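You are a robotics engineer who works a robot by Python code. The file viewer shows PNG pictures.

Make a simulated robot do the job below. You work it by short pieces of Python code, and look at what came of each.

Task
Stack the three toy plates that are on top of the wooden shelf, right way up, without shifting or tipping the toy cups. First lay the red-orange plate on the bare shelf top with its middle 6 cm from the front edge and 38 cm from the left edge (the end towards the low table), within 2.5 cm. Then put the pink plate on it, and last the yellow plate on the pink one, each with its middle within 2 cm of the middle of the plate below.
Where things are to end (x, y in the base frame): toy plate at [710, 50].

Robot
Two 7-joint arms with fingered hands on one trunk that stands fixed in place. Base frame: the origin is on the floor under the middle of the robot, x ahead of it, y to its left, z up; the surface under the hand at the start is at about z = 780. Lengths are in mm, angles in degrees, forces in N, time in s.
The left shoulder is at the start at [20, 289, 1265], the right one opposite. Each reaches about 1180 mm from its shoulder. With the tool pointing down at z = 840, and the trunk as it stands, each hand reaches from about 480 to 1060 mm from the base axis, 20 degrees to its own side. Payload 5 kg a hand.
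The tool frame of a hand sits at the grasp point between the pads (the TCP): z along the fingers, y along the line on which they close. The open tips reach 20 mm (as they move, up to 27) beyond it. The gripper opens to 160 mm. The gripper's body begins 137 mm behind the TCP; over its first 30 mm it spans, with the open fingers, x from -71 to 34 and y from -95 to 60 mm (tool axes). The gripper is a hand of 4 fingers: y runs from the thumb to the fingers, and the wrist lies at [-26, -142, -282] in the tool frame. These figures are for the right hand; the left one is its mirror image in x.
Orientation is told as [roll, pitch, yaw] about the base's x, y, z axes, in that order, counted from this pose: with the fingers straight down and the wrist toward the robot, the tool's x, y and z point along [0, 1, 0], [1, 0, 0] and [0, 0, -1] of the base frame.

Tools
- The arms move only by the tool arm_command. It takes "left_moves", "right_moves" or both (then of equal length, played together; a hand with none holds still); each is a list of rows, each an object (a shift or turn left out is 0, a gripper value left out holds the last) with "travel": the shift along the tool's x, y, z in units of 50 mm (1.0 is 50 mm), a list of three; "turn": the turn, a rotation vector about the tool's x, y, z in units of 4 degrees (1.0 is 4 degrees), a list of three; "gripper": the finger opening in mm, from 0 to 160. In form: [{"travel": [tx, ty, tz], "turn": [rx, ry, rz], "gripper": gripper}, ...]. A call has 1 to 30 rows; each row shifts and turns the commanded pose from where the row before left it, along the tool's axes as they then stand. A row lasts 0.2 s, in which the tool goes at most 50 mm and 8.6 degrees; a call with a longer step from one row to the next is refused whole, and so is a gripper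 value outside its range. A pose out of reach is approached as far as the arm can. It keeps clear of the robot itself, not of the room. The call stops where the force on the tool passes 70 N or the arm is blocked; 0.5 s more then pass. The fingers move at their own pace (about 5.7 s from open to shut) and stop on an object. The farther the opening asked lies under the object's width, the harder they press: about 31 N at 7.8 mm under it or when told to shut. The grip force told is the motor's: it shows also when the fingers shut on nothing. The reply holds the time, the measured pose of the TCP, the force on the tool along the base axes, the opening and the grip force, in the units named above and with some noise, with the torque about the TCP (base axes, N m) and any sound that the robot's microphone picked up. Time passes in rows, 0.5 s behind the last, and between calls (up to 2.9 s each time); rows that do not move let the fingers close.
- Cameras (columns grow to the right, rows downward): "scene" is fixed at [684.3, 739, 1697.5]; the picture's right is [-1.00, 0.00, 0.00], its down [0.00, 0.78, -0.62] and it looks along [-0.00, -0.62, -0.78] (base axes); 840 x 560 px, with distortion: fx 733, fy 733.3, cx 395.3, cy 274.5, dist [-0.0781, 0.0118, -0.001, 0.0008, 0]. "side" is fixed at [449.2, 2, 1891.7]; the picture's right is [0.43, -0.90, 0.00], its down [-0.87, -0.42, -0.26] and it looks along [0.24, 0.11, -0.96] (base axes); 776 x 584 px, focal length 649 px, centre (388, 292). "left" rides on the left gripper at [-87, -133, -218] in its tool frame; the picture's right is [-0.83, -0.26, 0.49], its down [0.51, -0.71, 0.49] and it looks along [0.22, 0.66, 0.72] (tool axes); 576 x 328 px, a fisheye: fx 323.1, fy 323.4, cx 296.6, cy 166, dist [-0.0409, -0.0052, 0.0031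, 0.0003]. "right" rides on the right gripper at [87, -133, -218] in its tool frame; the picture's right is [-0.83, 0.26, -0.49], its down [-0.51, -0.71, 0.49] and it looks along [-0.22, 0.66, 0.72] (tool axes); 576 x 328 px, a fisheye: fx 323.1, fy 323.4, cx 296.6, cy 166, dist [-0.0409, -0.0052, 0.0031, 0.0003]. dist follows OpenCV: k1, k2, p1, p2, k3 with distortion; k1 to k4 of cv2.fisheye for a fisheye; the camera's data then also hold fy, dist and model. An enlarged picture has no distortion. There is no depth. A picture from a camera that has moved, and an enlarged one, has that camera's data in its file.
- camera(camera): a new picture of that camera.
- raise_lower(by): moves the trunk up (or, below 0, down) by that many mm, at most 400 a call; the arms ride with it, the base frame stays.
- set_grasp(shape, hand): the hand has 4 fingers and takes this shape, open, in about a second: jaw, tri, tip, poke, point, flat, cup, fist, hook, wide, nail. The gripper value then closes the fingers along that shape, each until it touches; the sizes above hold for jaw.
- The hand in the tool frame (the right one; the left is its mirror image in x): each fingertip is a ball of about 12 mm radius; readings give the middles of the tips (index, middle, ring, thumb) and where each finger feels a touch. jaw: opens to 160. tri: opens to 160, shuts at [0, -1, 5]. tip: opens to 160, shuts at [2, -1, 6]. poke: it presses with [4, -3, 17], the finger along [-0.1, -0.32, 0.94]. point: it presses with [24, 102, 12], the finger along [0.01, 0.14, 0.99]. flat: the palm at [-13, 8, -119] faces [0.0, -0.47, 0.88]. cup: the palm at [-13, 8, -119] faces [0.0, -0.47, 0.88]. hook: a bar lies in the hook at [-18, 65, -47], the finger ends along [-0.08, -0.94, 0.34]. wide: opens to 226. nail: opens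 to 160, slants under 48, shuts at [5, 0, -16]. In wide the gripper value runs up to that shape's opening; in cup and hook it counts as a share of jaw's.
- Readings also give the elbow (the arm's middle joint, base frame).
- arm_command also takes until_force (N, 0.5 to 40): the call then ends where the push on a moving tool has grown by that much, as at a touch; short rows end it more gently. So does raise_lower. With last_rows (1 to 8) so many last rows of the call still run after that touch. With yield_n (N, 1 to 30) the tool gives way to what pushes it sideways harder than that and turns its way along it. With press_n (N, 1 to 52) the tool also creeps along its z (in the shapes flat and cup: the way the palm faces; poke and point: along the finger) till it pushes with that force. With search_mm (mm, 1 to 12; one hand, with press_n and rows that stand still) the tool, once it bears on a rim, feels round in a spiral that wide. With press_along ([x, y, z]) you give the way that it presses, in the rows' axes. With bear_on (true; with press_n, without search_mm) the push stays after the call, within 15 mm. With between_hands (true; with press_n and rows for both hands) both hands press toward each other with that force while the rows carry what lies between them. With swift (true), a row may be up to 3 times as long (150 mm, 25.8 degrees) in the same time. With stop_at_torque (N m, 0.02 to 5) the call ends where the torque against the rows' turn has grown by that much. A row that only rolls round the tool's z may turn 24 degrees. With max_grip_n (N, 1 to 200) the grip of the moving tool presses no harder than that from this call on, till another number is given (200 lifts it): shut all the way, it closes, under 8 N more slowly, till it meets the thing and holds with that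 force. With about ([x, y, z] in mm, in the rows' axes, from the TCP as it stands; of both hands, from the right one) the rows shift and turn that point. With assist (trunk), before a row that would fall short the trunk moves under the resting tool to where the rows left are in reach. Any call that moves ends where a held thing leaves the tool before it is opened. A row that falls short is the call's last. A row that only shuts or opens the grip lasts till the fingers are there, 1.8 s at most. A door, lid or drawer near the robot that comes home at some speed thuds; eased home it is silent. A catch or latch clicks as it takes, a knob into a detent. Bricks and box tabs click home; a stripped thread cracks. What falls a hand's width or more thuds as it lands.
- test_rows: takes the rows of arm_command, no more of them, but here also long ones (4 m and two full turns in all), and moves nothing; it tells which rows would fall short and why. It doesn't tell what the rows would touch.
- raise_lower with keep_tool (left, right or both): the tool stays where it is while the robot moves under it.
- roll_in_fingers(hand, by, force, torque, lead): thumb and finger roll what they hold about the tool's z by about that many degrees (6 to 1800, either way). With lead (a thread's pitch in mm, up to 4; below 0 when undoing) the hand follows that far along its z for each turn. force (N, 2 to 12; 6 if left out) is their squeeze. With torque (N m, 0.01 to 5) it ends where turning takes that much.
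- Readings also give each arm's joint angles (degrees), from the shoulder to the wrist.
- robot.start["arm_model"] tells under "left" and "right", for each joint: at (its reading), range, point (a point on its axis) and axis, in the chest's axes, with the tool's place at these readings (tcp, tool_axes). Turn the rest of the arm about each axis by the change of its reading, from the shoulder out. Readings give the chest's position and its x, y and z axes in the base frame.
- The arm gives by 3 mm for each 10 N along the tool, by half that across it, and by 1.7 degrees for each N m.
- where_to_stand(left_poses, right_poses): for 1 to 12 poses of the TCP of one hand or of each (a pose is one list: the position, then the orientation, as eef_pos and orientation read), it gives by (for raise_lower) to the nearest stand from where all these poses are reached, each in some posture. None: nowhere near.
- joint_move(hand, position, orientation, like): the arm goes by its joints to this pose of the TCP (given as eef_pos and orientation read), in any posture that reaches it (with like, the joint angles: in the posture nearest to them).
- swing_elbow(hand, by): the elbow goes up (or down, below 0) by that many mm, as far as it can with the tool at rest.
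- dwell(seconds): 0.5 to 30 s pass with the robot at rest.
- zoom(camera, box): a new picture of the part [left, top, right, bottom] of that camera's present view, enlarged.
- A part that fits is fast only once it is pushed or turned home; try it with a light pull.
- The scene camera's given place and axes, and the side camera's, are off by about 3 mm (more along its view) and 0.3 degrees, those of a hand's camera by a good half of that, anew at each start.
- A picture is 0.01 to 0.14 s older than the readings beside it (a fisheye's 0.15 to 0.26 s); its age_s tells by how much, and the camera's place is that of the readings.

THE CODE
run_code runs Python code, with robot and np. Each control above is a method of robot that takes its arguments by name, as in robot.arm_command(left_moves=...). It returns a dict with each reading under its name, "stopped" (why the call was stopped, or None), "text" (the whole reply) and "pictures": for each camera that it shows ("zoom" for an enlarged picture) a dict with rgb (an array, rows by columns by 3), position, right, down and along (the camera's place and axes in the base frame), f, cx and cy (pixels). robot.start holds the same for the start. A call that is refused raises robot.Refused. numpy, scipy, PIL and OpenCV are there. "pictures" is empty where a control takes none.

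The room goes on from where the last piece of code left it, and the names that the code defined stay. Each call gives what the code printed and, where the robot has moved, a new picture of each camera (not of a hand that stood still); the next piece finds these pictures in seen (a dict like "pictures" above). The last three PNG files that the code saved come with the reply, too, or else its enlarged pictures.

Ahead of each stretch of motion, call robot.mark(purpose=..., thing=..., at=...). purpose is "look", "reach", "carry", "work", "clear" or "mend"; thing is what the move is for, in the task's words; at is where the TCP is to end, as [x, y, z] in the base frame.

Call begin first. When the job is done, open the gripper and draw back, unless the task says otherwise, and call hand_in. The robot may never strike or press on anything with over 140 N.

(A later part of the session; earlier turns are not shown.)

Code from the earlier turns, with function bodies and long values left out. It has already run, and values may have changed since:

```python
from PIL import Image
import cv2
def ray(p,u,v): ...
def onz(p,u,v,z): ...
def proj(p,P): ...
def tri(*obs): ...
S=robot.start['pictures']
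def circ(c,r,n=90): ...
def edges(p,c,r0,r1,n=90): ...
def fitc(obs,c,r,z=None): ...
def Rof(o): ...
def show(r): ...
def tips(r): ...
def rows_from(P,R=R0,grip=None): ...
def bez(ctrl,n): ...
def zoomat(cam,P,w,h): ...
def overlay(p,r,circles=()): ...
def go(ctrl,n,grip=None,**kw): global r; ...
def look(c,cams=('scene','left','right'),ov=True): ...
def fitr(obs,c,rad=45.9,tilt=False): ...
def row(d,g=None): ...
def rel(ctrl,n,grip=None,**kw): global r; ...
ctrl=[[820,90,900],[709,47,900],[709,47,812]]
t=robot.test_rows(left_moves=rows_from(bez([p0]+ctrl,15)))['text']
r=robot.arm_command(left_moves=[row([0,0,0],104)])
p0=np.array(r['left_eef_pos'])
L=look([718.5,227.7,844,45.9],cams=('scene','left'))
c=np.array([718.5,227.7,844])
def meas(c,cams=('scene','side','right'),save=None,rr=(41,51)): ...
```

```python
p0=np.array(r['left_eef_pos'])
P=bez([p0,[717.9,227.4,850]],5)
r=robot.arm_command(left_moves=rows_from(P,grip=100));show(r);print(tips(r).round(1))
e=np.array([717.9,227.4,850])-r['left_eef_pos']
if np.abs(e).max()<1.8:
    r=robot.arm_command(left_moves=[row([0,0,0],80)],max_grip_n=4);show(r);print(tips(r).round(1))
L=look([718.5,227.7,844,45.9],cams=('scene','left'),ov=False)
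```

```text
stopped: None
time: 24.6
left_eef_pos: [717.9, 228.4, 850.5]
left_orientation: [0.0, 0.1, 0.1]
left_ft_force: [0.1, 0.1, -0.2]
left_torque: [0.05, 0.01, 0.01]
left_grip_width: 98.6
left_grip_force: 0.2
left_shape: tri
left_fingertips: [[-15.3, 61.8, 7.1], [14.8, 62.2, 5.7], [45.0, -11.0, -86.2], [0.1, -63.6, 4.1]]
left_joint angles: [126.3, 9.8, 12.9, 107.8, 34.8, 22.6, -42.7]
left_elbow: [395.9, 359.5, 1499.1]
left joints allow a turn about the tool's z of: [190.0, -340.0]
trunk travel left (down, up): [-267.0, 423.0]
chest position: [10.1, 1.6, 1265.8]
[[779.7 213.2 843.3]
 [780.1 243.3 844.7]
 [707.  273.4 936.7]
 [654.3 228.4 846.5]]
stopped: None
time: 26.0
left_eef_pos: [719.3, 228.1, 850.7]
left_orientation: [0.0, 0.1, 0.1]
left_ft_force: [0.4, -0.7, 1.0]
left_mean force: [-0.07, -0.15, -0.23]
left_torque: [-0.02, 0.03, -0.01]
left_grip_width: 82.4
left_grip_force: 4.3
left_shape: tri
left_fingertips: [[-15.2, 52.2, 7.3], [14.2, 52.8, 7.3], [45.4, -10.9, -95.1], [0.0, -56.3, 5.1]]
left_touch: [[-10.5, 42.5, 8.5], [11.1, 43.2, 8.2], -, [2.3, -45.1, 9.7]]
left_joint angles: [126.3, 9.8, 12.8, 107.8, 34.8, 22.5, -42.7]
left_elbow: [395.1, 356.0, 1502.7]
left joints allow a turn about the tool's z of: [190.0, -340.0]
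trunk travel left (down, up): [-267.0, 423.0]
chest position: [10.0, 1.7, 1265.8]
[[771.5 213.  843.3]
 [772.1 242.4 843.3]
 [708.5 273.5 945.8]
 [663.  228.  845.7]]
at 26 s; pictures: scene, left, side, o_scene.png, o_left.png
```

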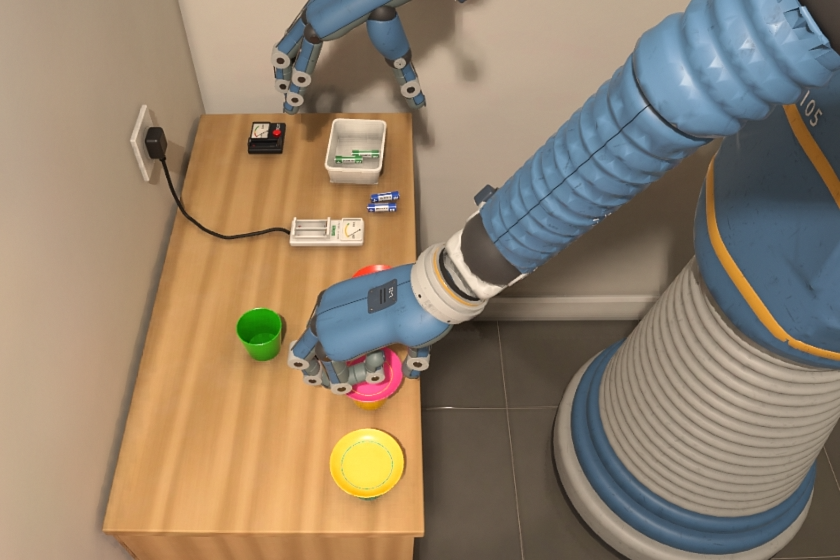

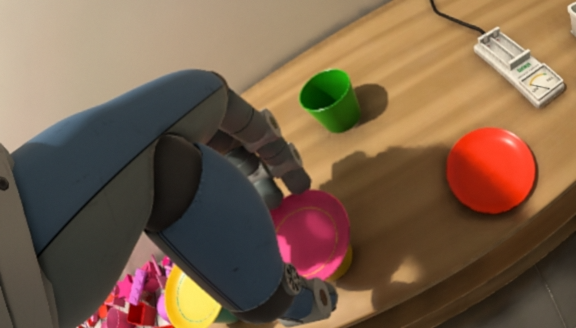

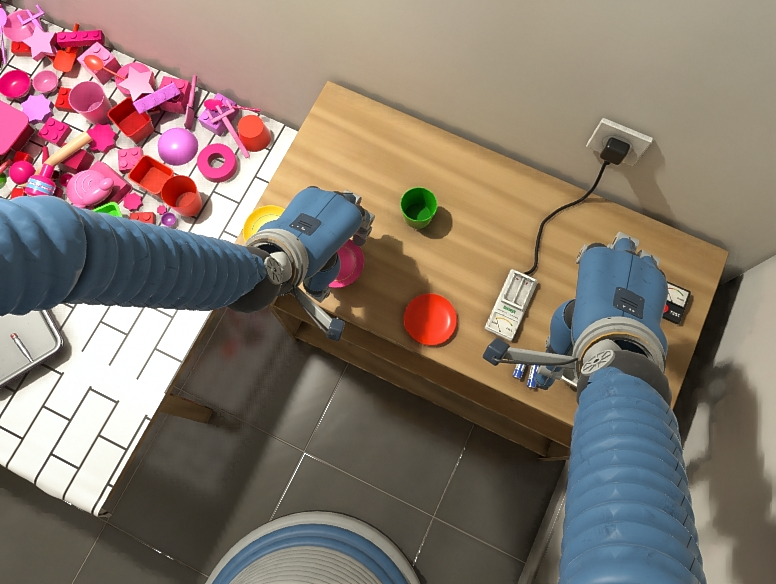

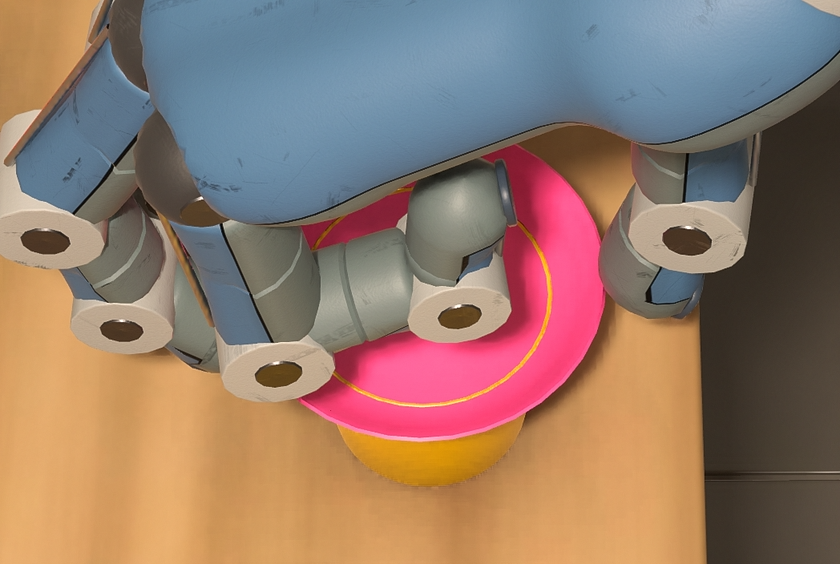

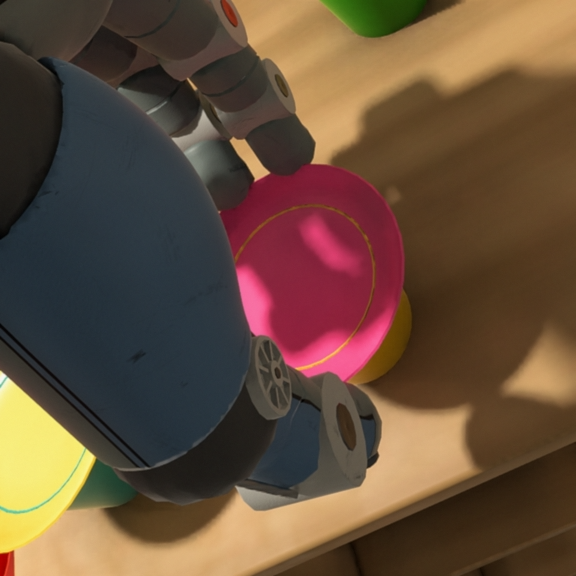

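```python
robot.mark(purpose='carry',thing='pink plate',at=[709,46,805])
def arc(p0,p1,zt):
    return [[p0[0],p0[1],(p0[2]+zt)/2+10],[p0[0],p0[1],zt],[p1[0],p1[1],zt],[p1[0],p1[1],(p1[2]+zt)/2],list(p1)]
p0=np.array(r['left_eef_pos'])
ctrl=arc(p0,[709.2,46.5,820],915)
P=bez([p0]+ctrl,17);print(P.round(0))
assert all(p[2]>872 for p in P if 140<p[1]<224)
go(ctrl,17)
L=look([708.5,46,805,45.9],cams=('scene','left','right'),ov=False)
```

```text
[[719. 228. 851.]
 [719. 228. 853.]
 [719. 228. 859.]
 [719. 227. 870.]
 [719. 220. 882.]
 [718. 205. 892.]
 [717. 186. 898.]
 [716. 164. 900.]
 [714. 141. 899.]
 [713. 118. 896.]
 [712.  95. 890.]
 [711.  75. 881.]
 [710.  60. 868.]
 [709.  51. 853.]
 [709.  47. 839.]
 [709.  47. 829.]
 [709.  47. 822.]
 [709.  46. 820.]]
stopped: None
time: 30.7
left_eef_pos: [708.9, 46.7, 817.9]
left_orientation: [0.0, 0.1, 0.1]
left_ft_force: [0.1, -0.7, 0.2]
left_torque: [0.0, -0.01, -0.02]
left_grip_width: 81.4
left_grip_force: 4.5
left_shape: tri
left_fingertips: [[-15.0, 50.8, 6.6], [14.5, 53.3, 6.0], [45.8, -8.6, -98.4], [-0.8, -55.6, 3.8]]
left_touch: [[-11.0, 41.0, 8.3], [10.9, 42.7, 7.7], -, [1.9, -44.7, 8.3]]
left_joint angles: [122.9, -12.3, 17.3, 101.0, 50.7, 23.7, -37.3]
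left_elbow: [404.1, 184.6, 1475.1]
left joints allow a turn about the tool's z of: [150.0, -60.0]
trunk travel left (down, up): [-267.0, 423.0]
chest position: [10.6, -0.1, 1264.7]
[[759.7  31.8 811.2]
 [762.2  61.3 811.8]
 [700.4  92.5 916.3]
 [653.3  45.8 814.2]]
at 31 s; pictures: scene, left, side, o_scene.png, o_left.png, o_right.png
```

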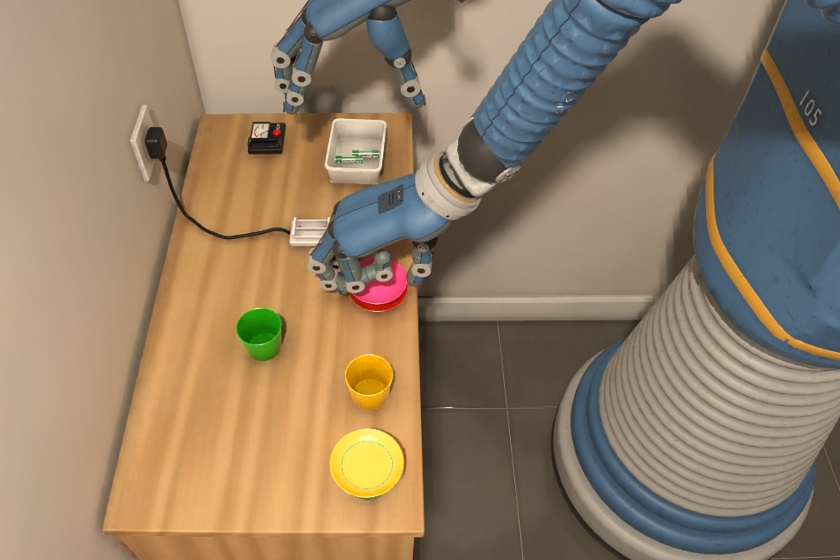

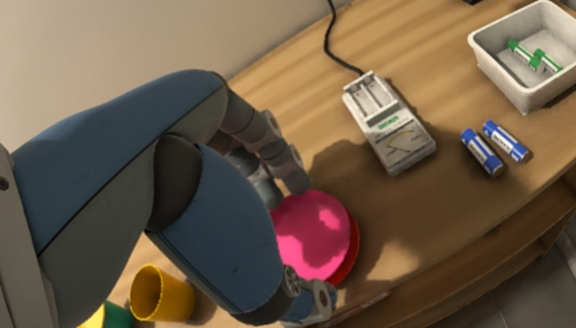

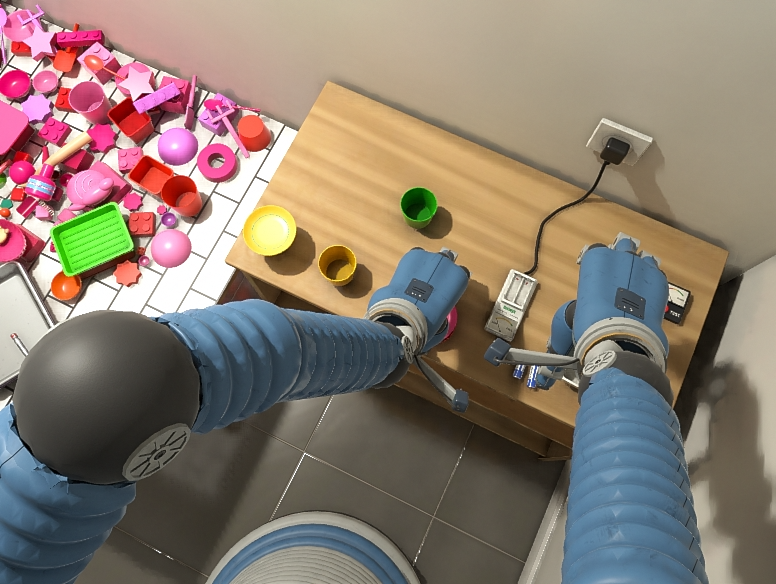

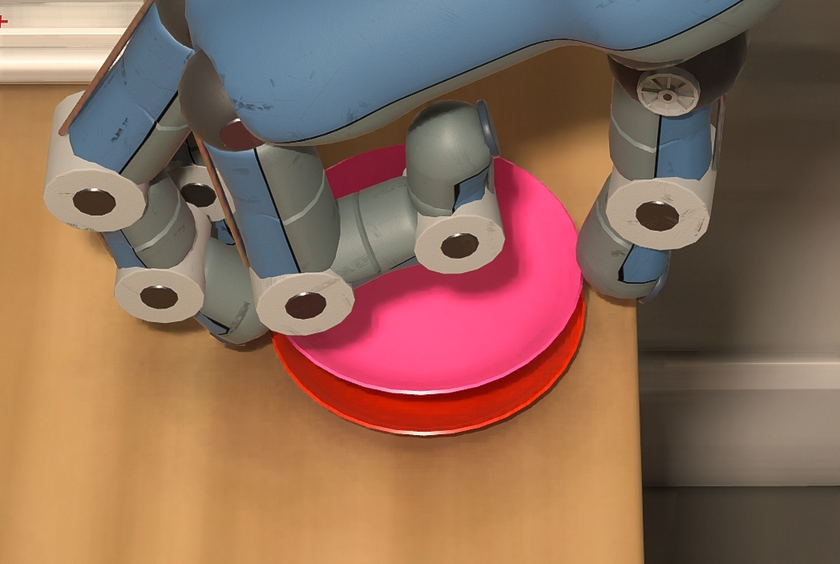

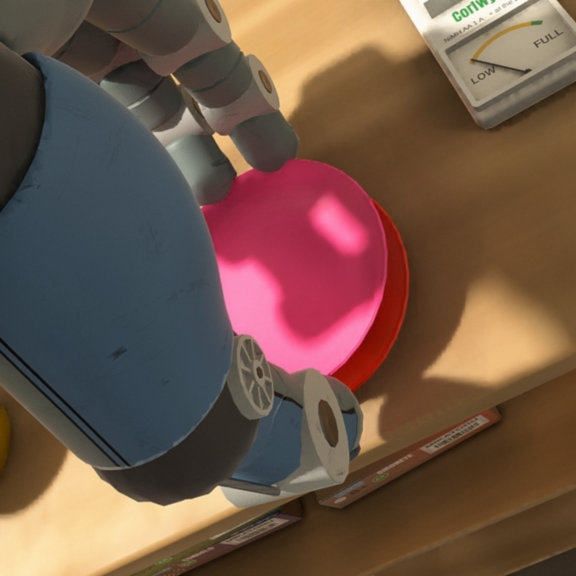

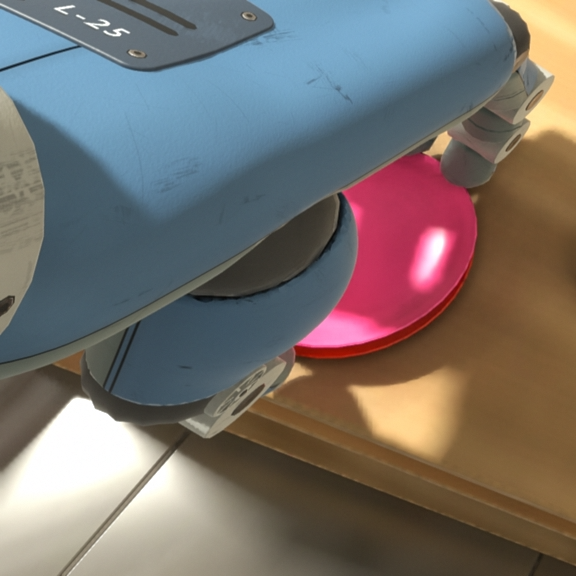

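```python
r=robot.arm_command(left_moves=[row([0.4,0,-2.5])]*2+[row([0,0,-1.5])]*1+[row([0,0,-1])]*10,until_force=1.5);show(r);print(tips(r).round(1))
L=look([708.5,46,805,45.9],cams=('scene','left'),ov=False)
```

```text
stopped: None
time: 33.6
left_eef_pos: [708.5, 45.8, 802.8]
left_orientation: [0.0, 0.1, 0.1]
left_ft_force: [0.0, -0.3, 0.0]
left_torque: [0.04, 0.02, 0.01]
left_grip_width: 81.4
left_grip_force: 4.1
left_shape: tri
left_fingertips: [[-15.0, 50.8, 6.6], [14.5, 53.3, 6.0], [45.8, -8.6, -98.4], [-0.8, -55.6, 3.8]]
left_touch: [[-11.1, 40.6, 8.9], [11.9, 42.7, 7.6], -, [2.2, -44.6, 7.9]]
left_joint angles: [120.9, -12.1, 17.4, 100.1, 49.4, 24.8, -36.5]
left_elbow: [409.4, 182.2, 1460.3]
left joints allow a turn about the tool's z of: [140.0, -70.0]
trunk travel left (down, up): [-267.0, 423.0]
chest position: [10.6, -0.1, 1264.7]
[[759.3  30.9 796.1]
 [761.8  60.4 796.7]
 [700.   91.6 901.2]
 [652.9  44.9 799.1]]
at 34 s; pictures: scene, left, side, o_scene.png, o_left.png
```

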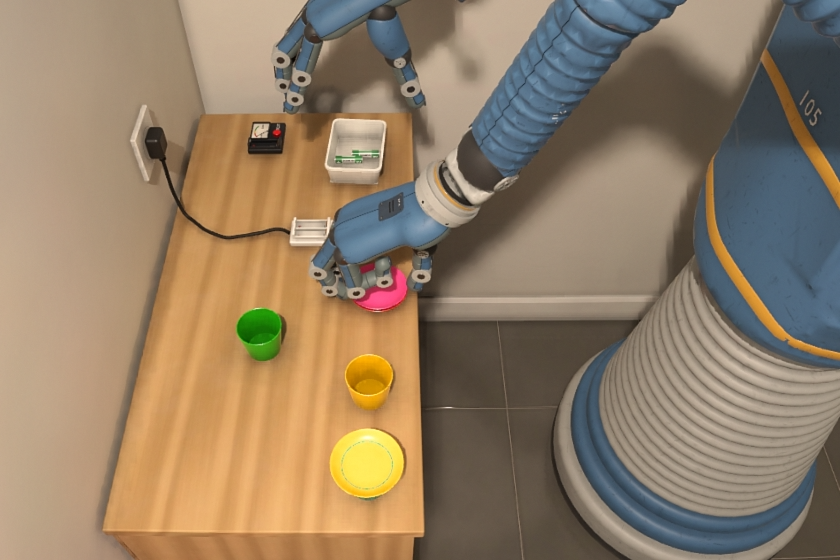

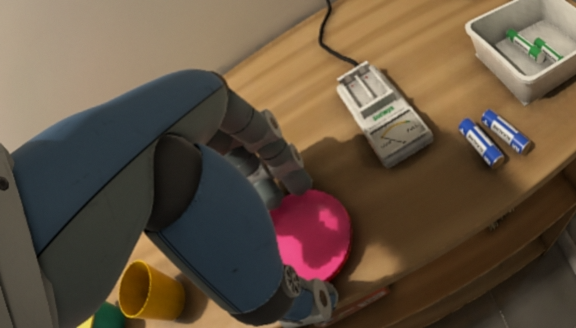

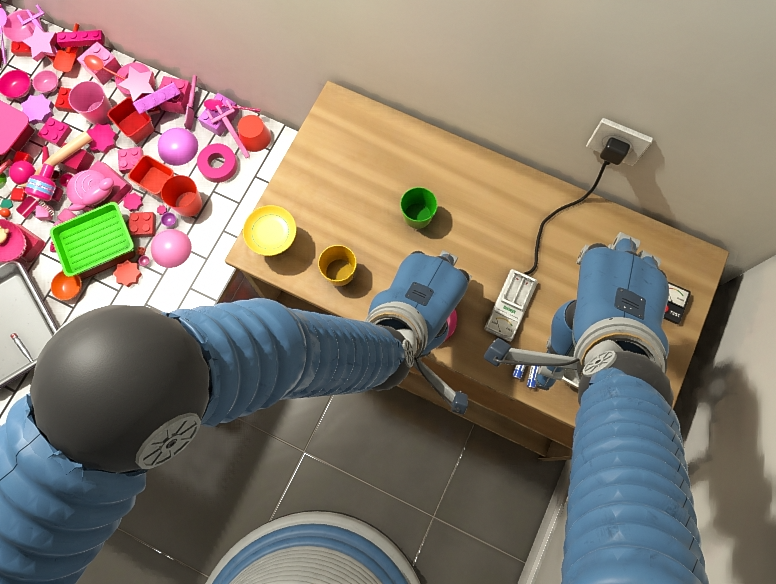

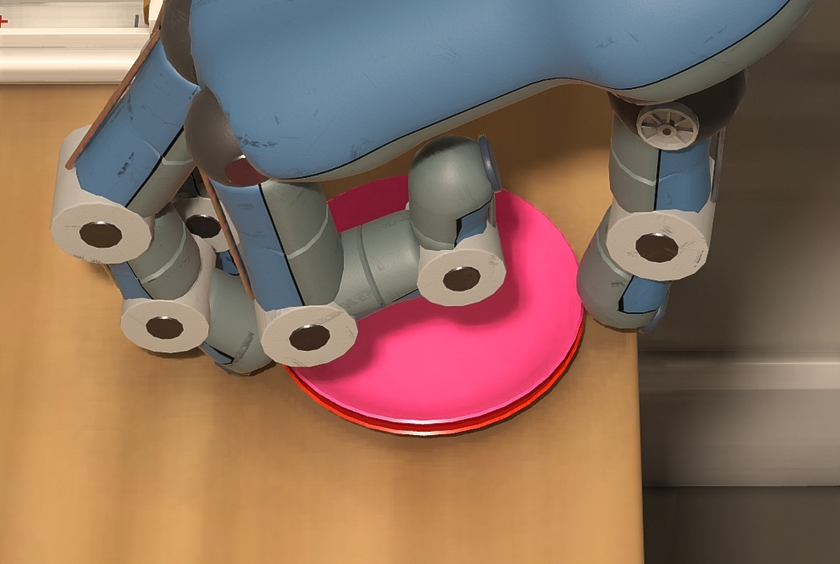

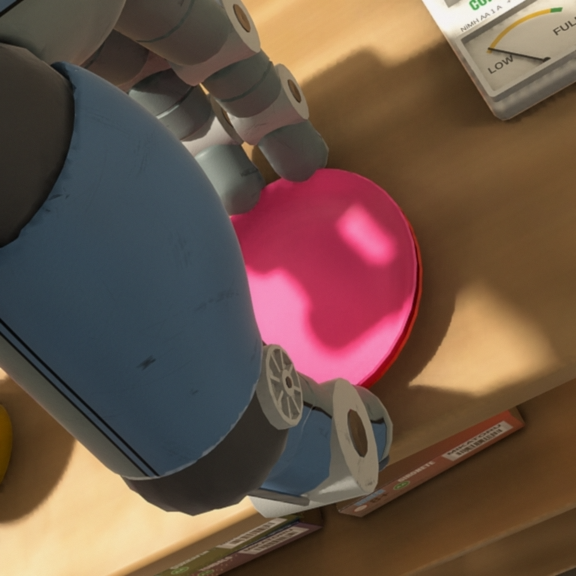

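```python
robot.mark(purpose='clear',thing='pink plate',at=[709,46,803])
r=robot.arm_command(left_moves=[row([0,0,0],104)]);show(r)
robot.mark(purpose='reach',thing='yellow plate',at=[718,357,850])
p0=np.array(r['left_eef_pos'])
ctrl=arc(p0,[718.2,357.2,868],925)
P=bez([p0]+ctrl,16)
assert all(p[2]>880 for p in P if 130<p[1]<340)
go(ctrl,16)
c=np.array([718.3,357.3,844])
L=look([*c,45.9],cams=('scene','left'))
for p in L.values(): print(fitr([(p,edges(p,c,42,50,180))],c))
meas([708,46,795],cams=('side','right','left'),save='m.png')
```

```text
stopped: None
time: 34.8
left_eef_pos: [708.7, 45.9, 803.0]
left_orientation: [0.0, 0.1, 0.1]
left_ft_force: [-0.3, 0.4, 0.0]
left_mean force: [0.1, -0.2, -0.01]
left_torque: [-0.01, 0.0, 0.02]
left_grip_width: 103.4
left_grip_force: 0.0
left_shape: tri
left_fingertips: [[-14.5, 64.2, 7.2], [15.0, 63.3, 6.0], [44.9, -10.7, -88.0], [-0.4, -65.7, 3.9]]
left_joint angles: [120.9, -12.1, 17.4, 100.1, 49.4, 24.8, -36.5]
left_elbow: [409.4, 182.2, 1460.3]
left joints allow a turn about the tool's z of: [140.0, -70.0]
trunk travel left (down, up): [-267.0, 423.0]
chest position: [10.6, -0.2, 1264.7]
stopped: None
time: 39.2
left_eef_pos: [720.3, 355.7, 866.3]
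left_orientation: [0.0, 0.1, 0.1]
left_ft_force: [0.5, -0.5, 0.2]
left_torque: [-0.01, -0.02, 0.0]
left_grip_width: 103.7
left_grip_force: 0.0
left_shape: tri
left_fingertips: [[-14.5, 64.2, 7.2], [15.0, 63.3, 6.0], [45.3, -11.4, -86.5], [-0.4, -65.7, 3.9]]
left_joint angles: [129.9, 22.6, 6.4, 107.2, 26.9, 16.4, -48.3]
left_elbow: [361.2, 456.4, 1503.8]
left joints allow a turn about the tool's z of: [180.0, -350.0]
trunk travel left (down, up): [-267.0, 423.0]
chest position: [9.9, 2.2, 1265.2]
[[784.5 341.3 859. ]
 [783.6 370.8 860.2]
 [709.  401.  952.8]
 [654.6 355.2 862.5]]
(array([718.2, 356.3, 843. ]), 0.41, 89)
(array([718.5, 358.9, 843. ]), 0.22, 111)
side (array([707.7,  45.5, 796.7]), 0.06, 179) (array([708.1,  45.5, 795. ,  46. ]), 0.06)
right (array([709.7,  49.6, 794. ]), 0.08, 180) (array([709.5,  49.4, 795. ,  45.8]), 0.08)
left (array([707.4,  46.9, 797.1]), 0.17, 114) (array([708.1,  45.5, 795. ,  46.3]), 0.31)
all (array([708.1,  45.6, 795.6]), 0.32, 293)
at 39 s; pictures: scene, left, side, o_scene.png, o_left.png, m.png
```

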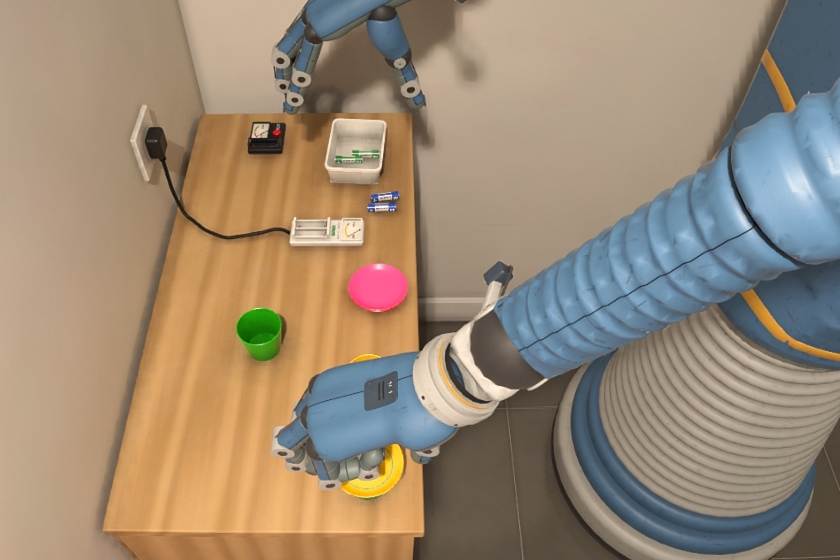

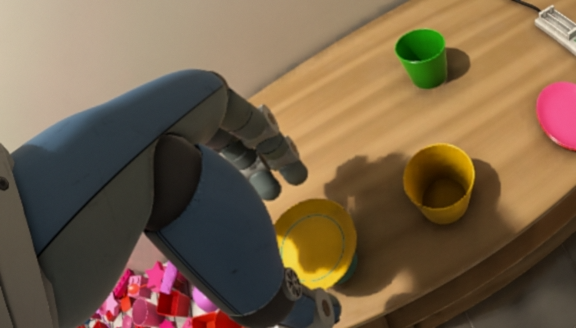

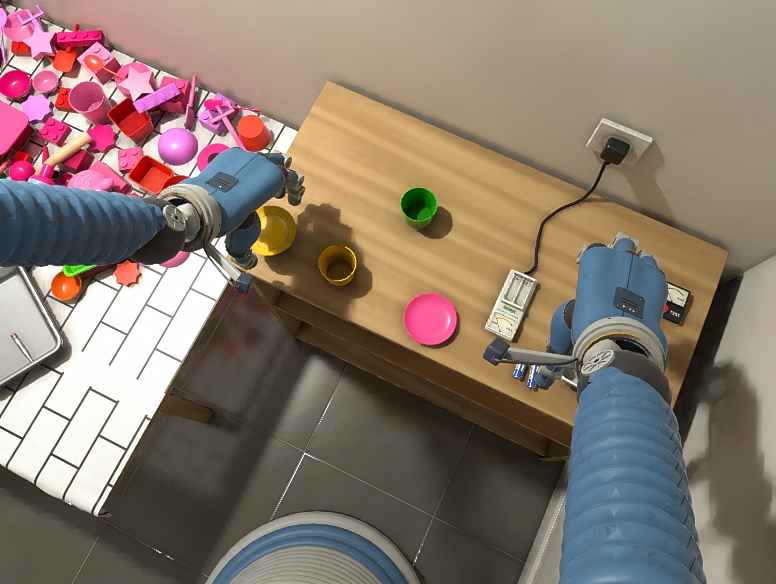

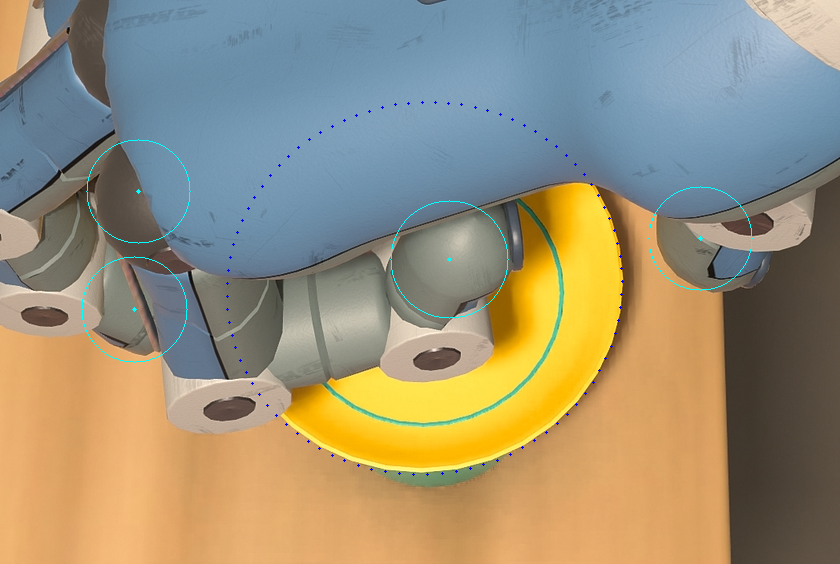

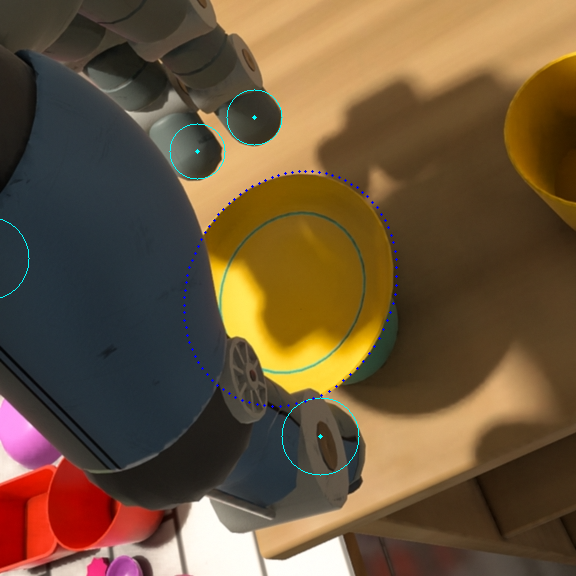

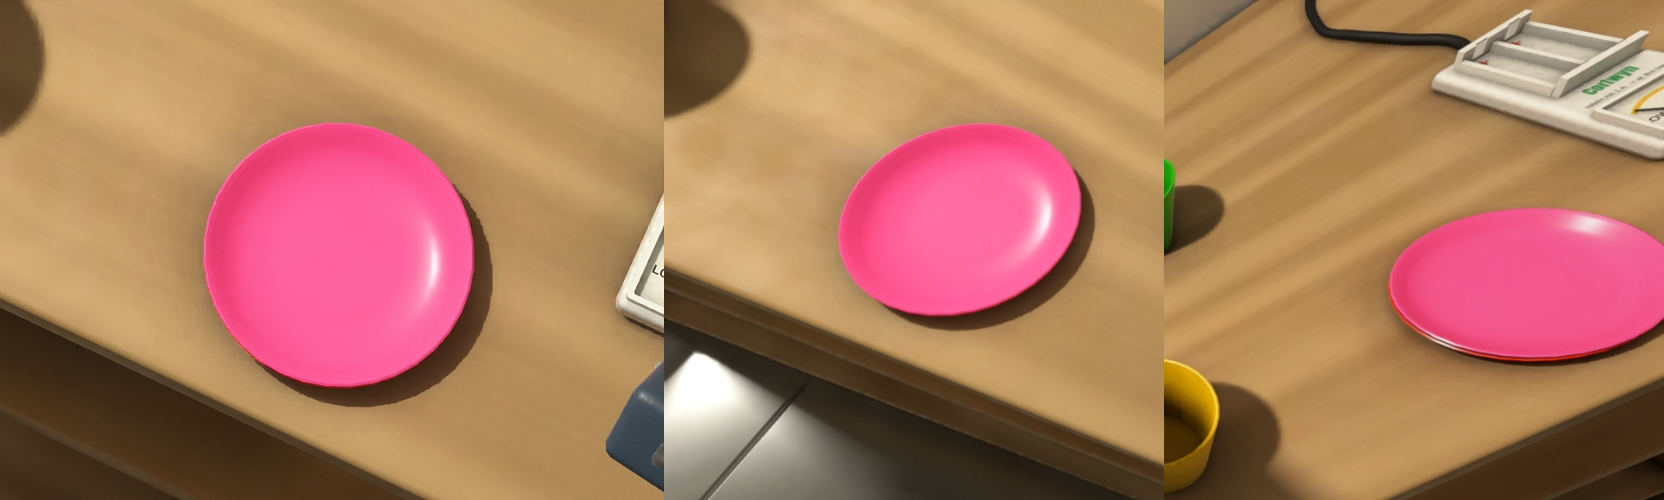

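```python
p0=np.array(r['left_eef_pos'])
T=np.array([718.8,357.2,849.8])
P=bez([p0,T],5)
r=robot.arm_command(left_moves=rows_from(P,grip=100));show(r);print(tips(r).round(1))
e=T-r['left_eef_pos']
if np.abs(e).max()<1.9:
    r=robot.arm_command(left_moves=[row([0,0,0],80)],max_grip_n=4);show(r);print(tips(r).round(1))
L=look([718.3,357.3,844,45.9],cams=('scene','left'),ov=False)
```

```text
stopped: None
time: 40.7
left_eef_pos: [716.9, 358.2, 850.9]
left_orientation: [0.0, 0.1, 0.1]
left_ft_force: [-0.6, 0.5, 0.4]
left_torque: [-0.04, 0.0, -0.01]
left_grip_width: 101.1
left_grip_force: 0.1
left_shape: tri
left_fingertips: [[-14.7, 61.7, 7.0], [14.6, 60.9, 5.6], [45.3, -11.4, -86.5], [-0.3, -62.8, 5.1]]
left_joint angles: [128.0, 24.2, 7.8, 106.7, 27.1, 18.0, -50.1]
left_elbow: [363.2, 468.5, 1491.1]
left joints allow a turn about the tool's z of: [180.0, -350.0]
trunk travel left (down, up): [-267.0, 423.0]
chest position: [10.0, 1.6, 1264.0]
[[778.6 343.6 843.8]
 [777.8 372.9 845.2]
 [705.6 403.5 937.4]
 [654.1 357.8 845.9]]
stopped: None
time: 41.9
left_eef_pos: [716.8, 358.0, 851.2]
left_orientation: [0.0, 0.1, 0.1]
left_ft_force: [0.1, -0.1, -0.3]
left_mean force: [0.23, -0.05, -0.1]
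left_torque: [0.01, -0.03, 0.02]
left_grip_width: 81.3
left_grip_force: 4.1
left_shape: tri
left_fingertips: [[-15.3, 50.7, 6.1], [14.9, 53.4, 5.9], [44.5, -10.9, -94.9], [0.7, -55.2, 3.9]]
left_touch: [[-11.9, 42.0, 8.4], [10.7, 43.7, 8.4], -, [3.7, -43.3, 9.7]]
left_joint angles: [128.0, 24.2, 7.8, 106.7, 27.1, 18.0, -50.1]
left_elbow: [363.2, 468.5, 1491.1]
left joints allow a turn about the tool's z of: [180.0, -350.0]
trunk travel left (down, up): [-267.0, 423.0]
chest position: [9.9, 1.5, 1264.0]
[[767.5 342.8 845. ]
 [770.2 373.  845.2]
 [706.  402.5 946.1]
 [661.6 358.6 847.4]]
at 42 s; pictures: scene, left, side, o_scene.png, o_left.png
```

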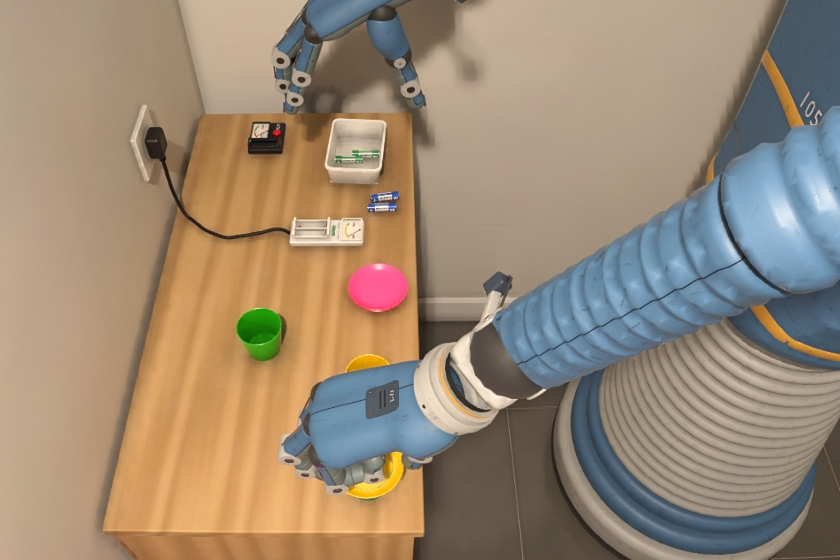

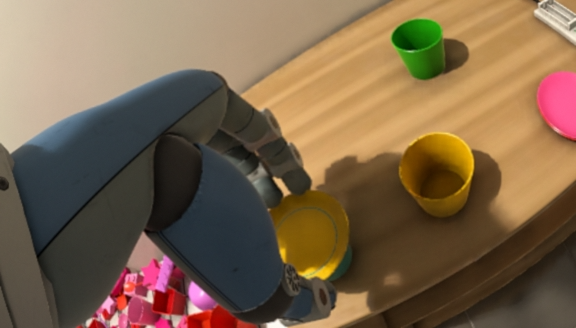

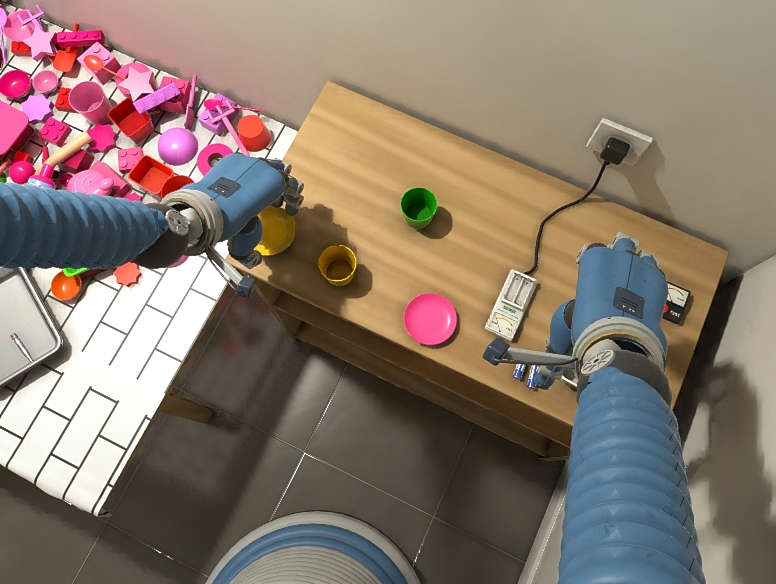

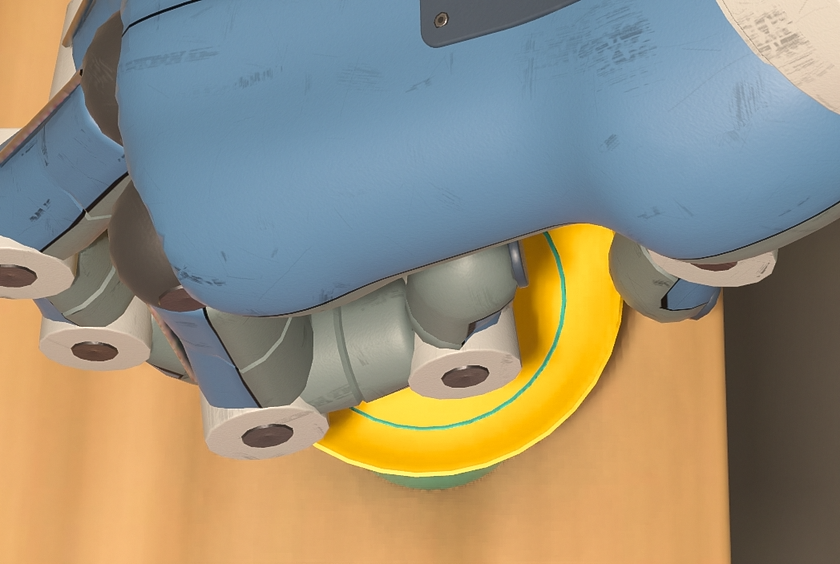

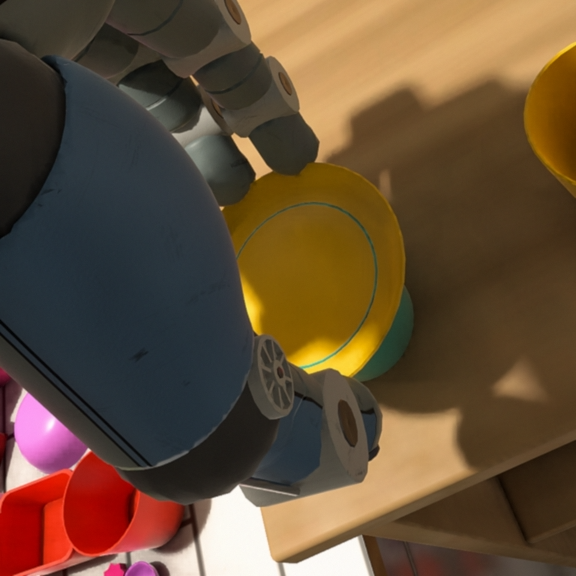

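```python
robot.mark(purpose='carry',thing='yellow plate',at=[709,46,805])
p0=np.array(r['left_eef_pos'])
ctrl=arc(p0,[709,46.3,822],922)
P=bez([p0]+ctrl,21);print(P.round(0))
assert all(p[2]>872 for p in P if 140<p[1]<354)
go(ctrl,21)
L=look([708.5,46,805,45.9],cams=('scene','left'),ov=False)
```

```text
[[717. 358. 851.]
 [717. 358. 853.]
 [717. 358. 860.]
 [717. 356. 870.]
 [717. 349. 882.]
 [716. 334. 891.]
 [716. 314. 898.]
 [715. 291. 902.]
 [714. 265. 905.]
 [714. 238. 906.]
 [713. 210. 905.]
 [712. 182. 903.]
 [712. 154. 900.]
 [711. 127. 895.]
 [710. 102. 888.]
 [710.  81. 879.]
 [709.  63. 868.]
 [709.  52. 854.]
 [709.  48. 841.]
 [709.  46. 830.]
 [709.  46. 824.]
 [709.  46. 822.]]
stopped: stopped in row 4 (left hand): the held thing left the tool; the commanded pose is now the measured one
time: 43.1
left_eef_pos: [717.9, 349.6, 879.8]
left_orientation: [0.0, 0.0, 0.1]
left_ft_force: [-0.1, 1.4, 1.5]
left_torque: [0.01, -0.02, 0.03]
left_grip_width: 79.1
left_grip_force: 0.1
left_shape: tri
left_fingertips: [[-14.4, 51.9, 5.4], [14.6, 51.7, 6.3], [45.1, -11.7, -87.3], [-0.6, -53.6, 5.3]]
left_joint angles: [131.6, 21.7, 6.3, 108.2, 29.2, 16.2, -49.5]
left_elbow: [352.8, 448.9, 1515.6]
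left joints allow a turn about the tool's z of: [180.0, -350.0]
trunk travel left (down, up): [-267.0, 423.0]
chest position: [9.4, 1.3, 1263.9]
stopped in row 4 (left hand): the held thing left the tool; the commanded pose is now the measured one
[[769.8 335.3 874.4]
 [769.6 364.3 873.5]
 [706.1 394.7 967.1]
 [664.3 348.9 874.5]]
at 43 s; pictures: scene, left, side, o_scene.png, o_left.png
```

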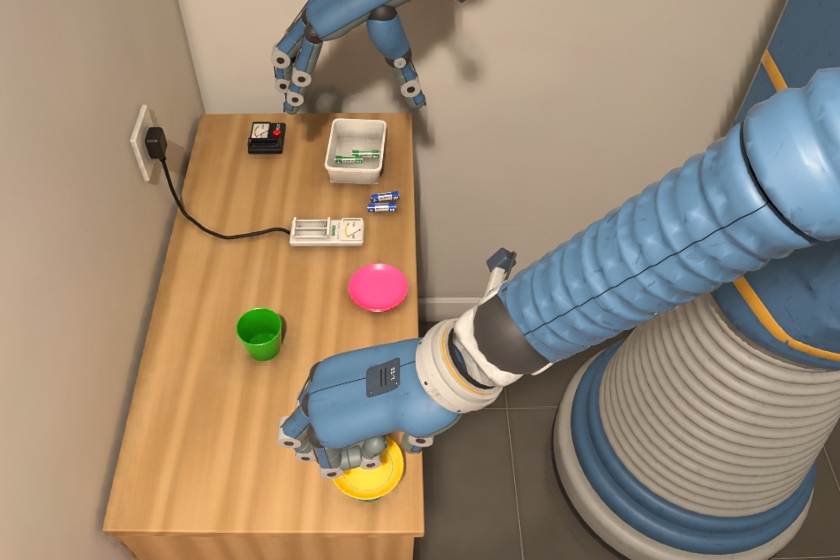

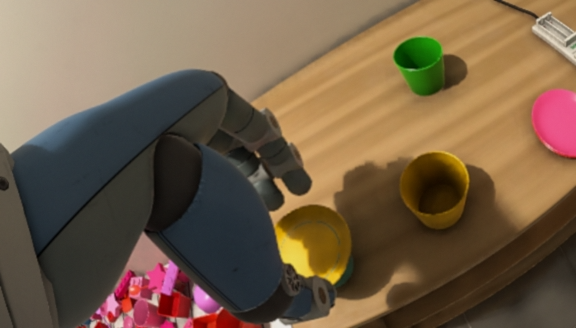

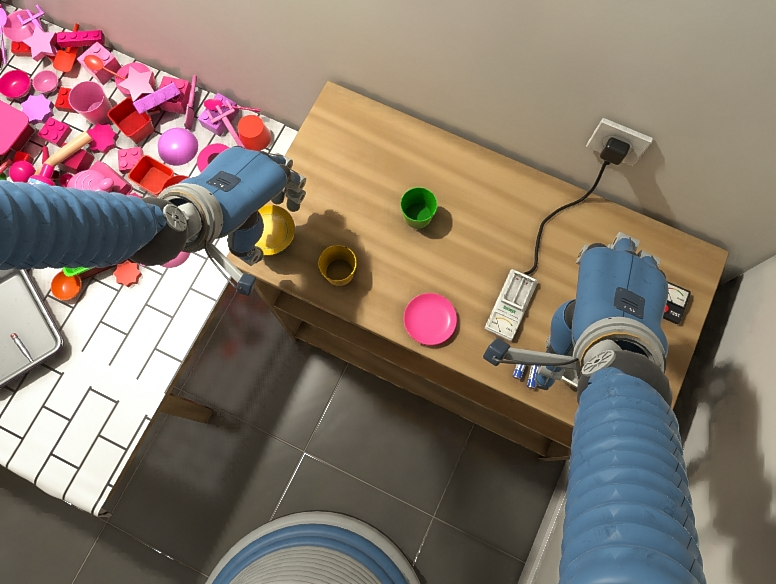

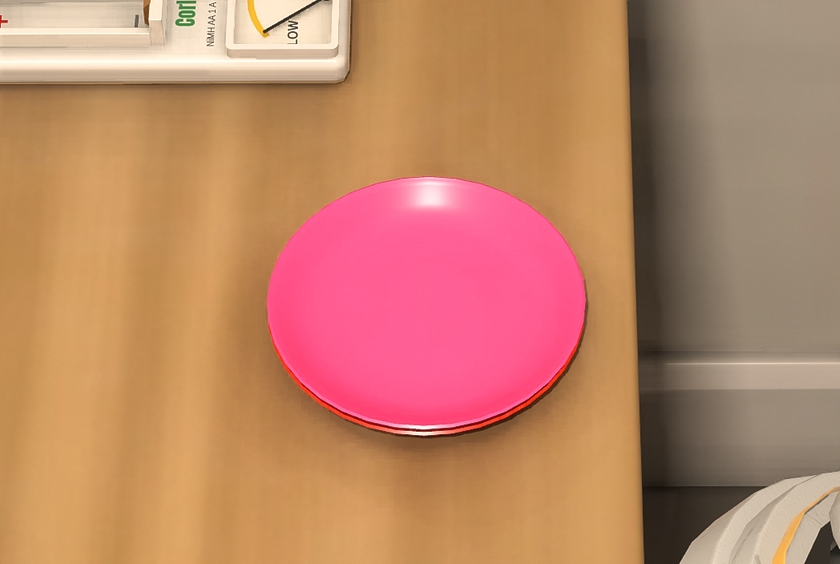

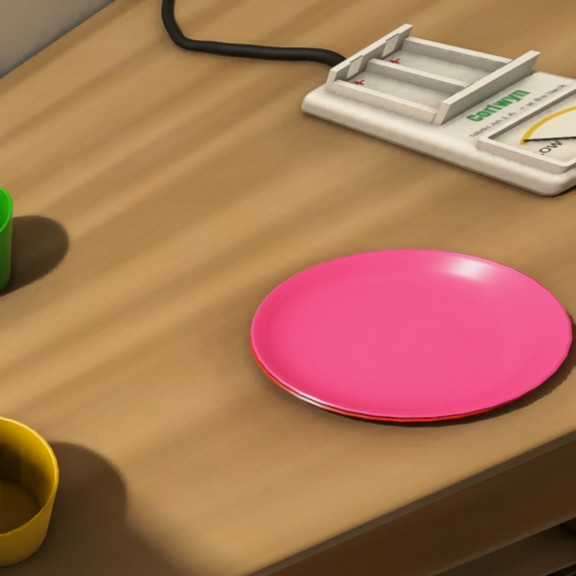

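```python
c=np.array([718.3,359,844])
L=look([718.3,357.3,844,45.9],cams=('scene','left','side'),ov=False)
for k,p in L.items():
    E=edges(p,c,41,51,180);print(k,fitr([(p,E)],c),fitr([(p,E)],c,tilt=True),fitc([(p,E)],c,46,z=844.5))
p=zoomat('right',c,40,40) if False else None
print(fitr([(p,edges(p,c,41,51,180)) for p in L.values()],c,tilt=True))
```

```text
scene (array([718.5, 359.2, 844.7]), 0.12, 111) (array([ 7.18496e+02,  3.60115e+02,  8.46947e+02, -1.50000e-02,
       -3.00000e-03]), 0.11, 117) (array([718.5, 359.1, 844.5,  45.9]), 0.13)
left (array([717.8, 358.7, 847.1]), 0.24, 101) (array([ 7.21047e+02,  3.59994e+02,  8.41039e+02, -3.80000e-02,
       -1.00000e-03]), 0.23, 104) (array([719.4, 359.2, 844.5,  46. ]), 0.37)
side (array([718.9, 360.2, 843. ]), 1.24, 82) (array([ 7.26755e+02,  3.68130e+02,  8.13473e+02, -7.30000e-02,
        6.90000e-02]), 0.37, 91) (array([718.7, 359. , 844.5,  45.3]), 1.17)
(array([ 7.18532e+02,  3.59295e+02,  8.45334e+02, -1.90000e-02,
        1.20000e-02]), 0.35, 278)
at 43 s; pictures: o_scene.png, o_left.png, o_side.png
```

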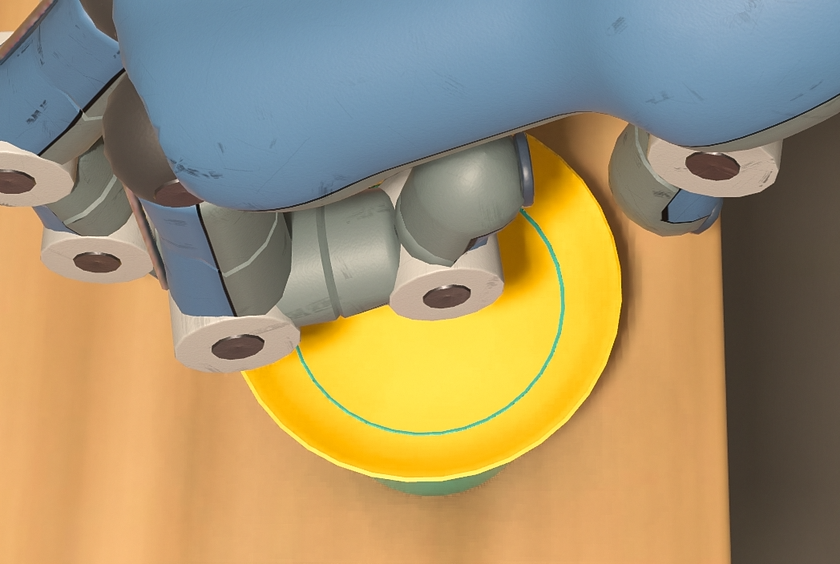

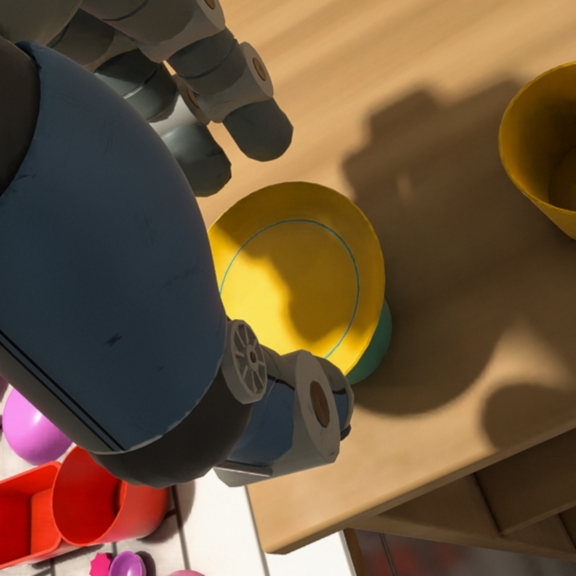

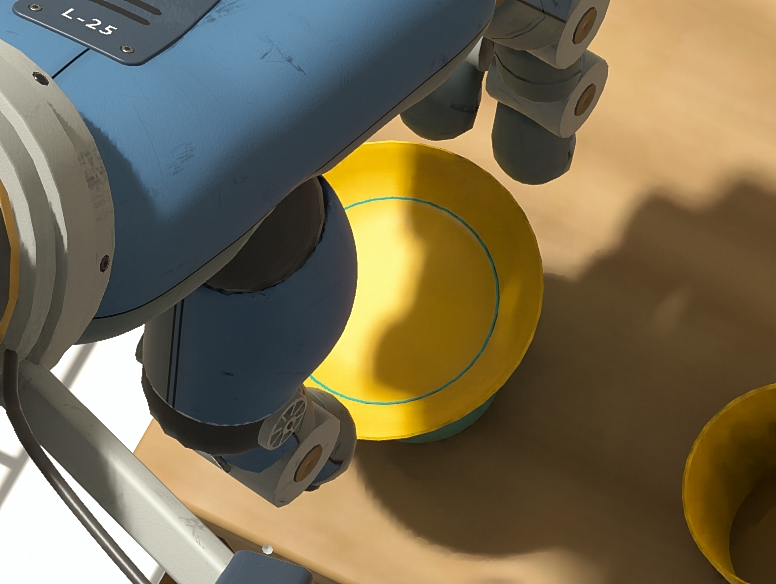

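```python
robot.mark(purpose='mend',thing='yellow plate',at=[719,359,847])
p0=np.array(r['left_eef_pos'])
T=np.array([718.8,358.8,847])
P=bez([p0,[718.8,358.8,878],T],9)
r=robot.arm_command(left_moves=rows_from(P,grip=102));show(r);print(tips(r).round(1))
c=np.array([718.5,359.2,844])
L=look([*c,45.9],cams=('scene','left','side'))
for k,p in L.items(): print(k,fitr([(p,edges(p,c,42,50,180))],c))
```

```text
stopped: None
time: 45.4
left_eef_pos: [717.5, 358.0, 847.1]
left_orientation: [0.0, 0.2, 0.1]
left_ft_force: [-0.4, -1.2, 0.0]
left_torque: [0.01, -0.01, 0.02]
left_grip_width: 98.4
left_grip_force: 0.0
left_shape: tri
left_fingertips: [[-15.3, 62.7, 6.5], [15.1, 62.9, 5.8], [45.1, -11.7, -87.3], [0.2, -64.2, 5.3]]
left_joint angles: [127.5, 24.3, 7.8, 106.6, 26.2, 18.2, -49.4]
left_elbow: [368.8, 468.5, 1486.2]
left joints allow a turn about the tool's z of: [180.0, -350.0]
trunk travel left (down, up): [-267.0, 423.0]
chest position: [10.9, 2.8, 1263.3]
[[780.2 342.8 840.4]
 [780.4 373.2 841.1]
 [706.  403.1 934.4]
 [653.3 358.1 842. ]]
scene (array([718.4, 361.6, 850.8]), 0.85, 81)
left (array([718.6, 360.7, 844.6]), 0.37, 95)
side (array([718.7, 359.9, 844.2]), 0.42, 90)
at 45 s; pictures: scene, left, side, o_scene.png, o_left.png, o_side.png
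```

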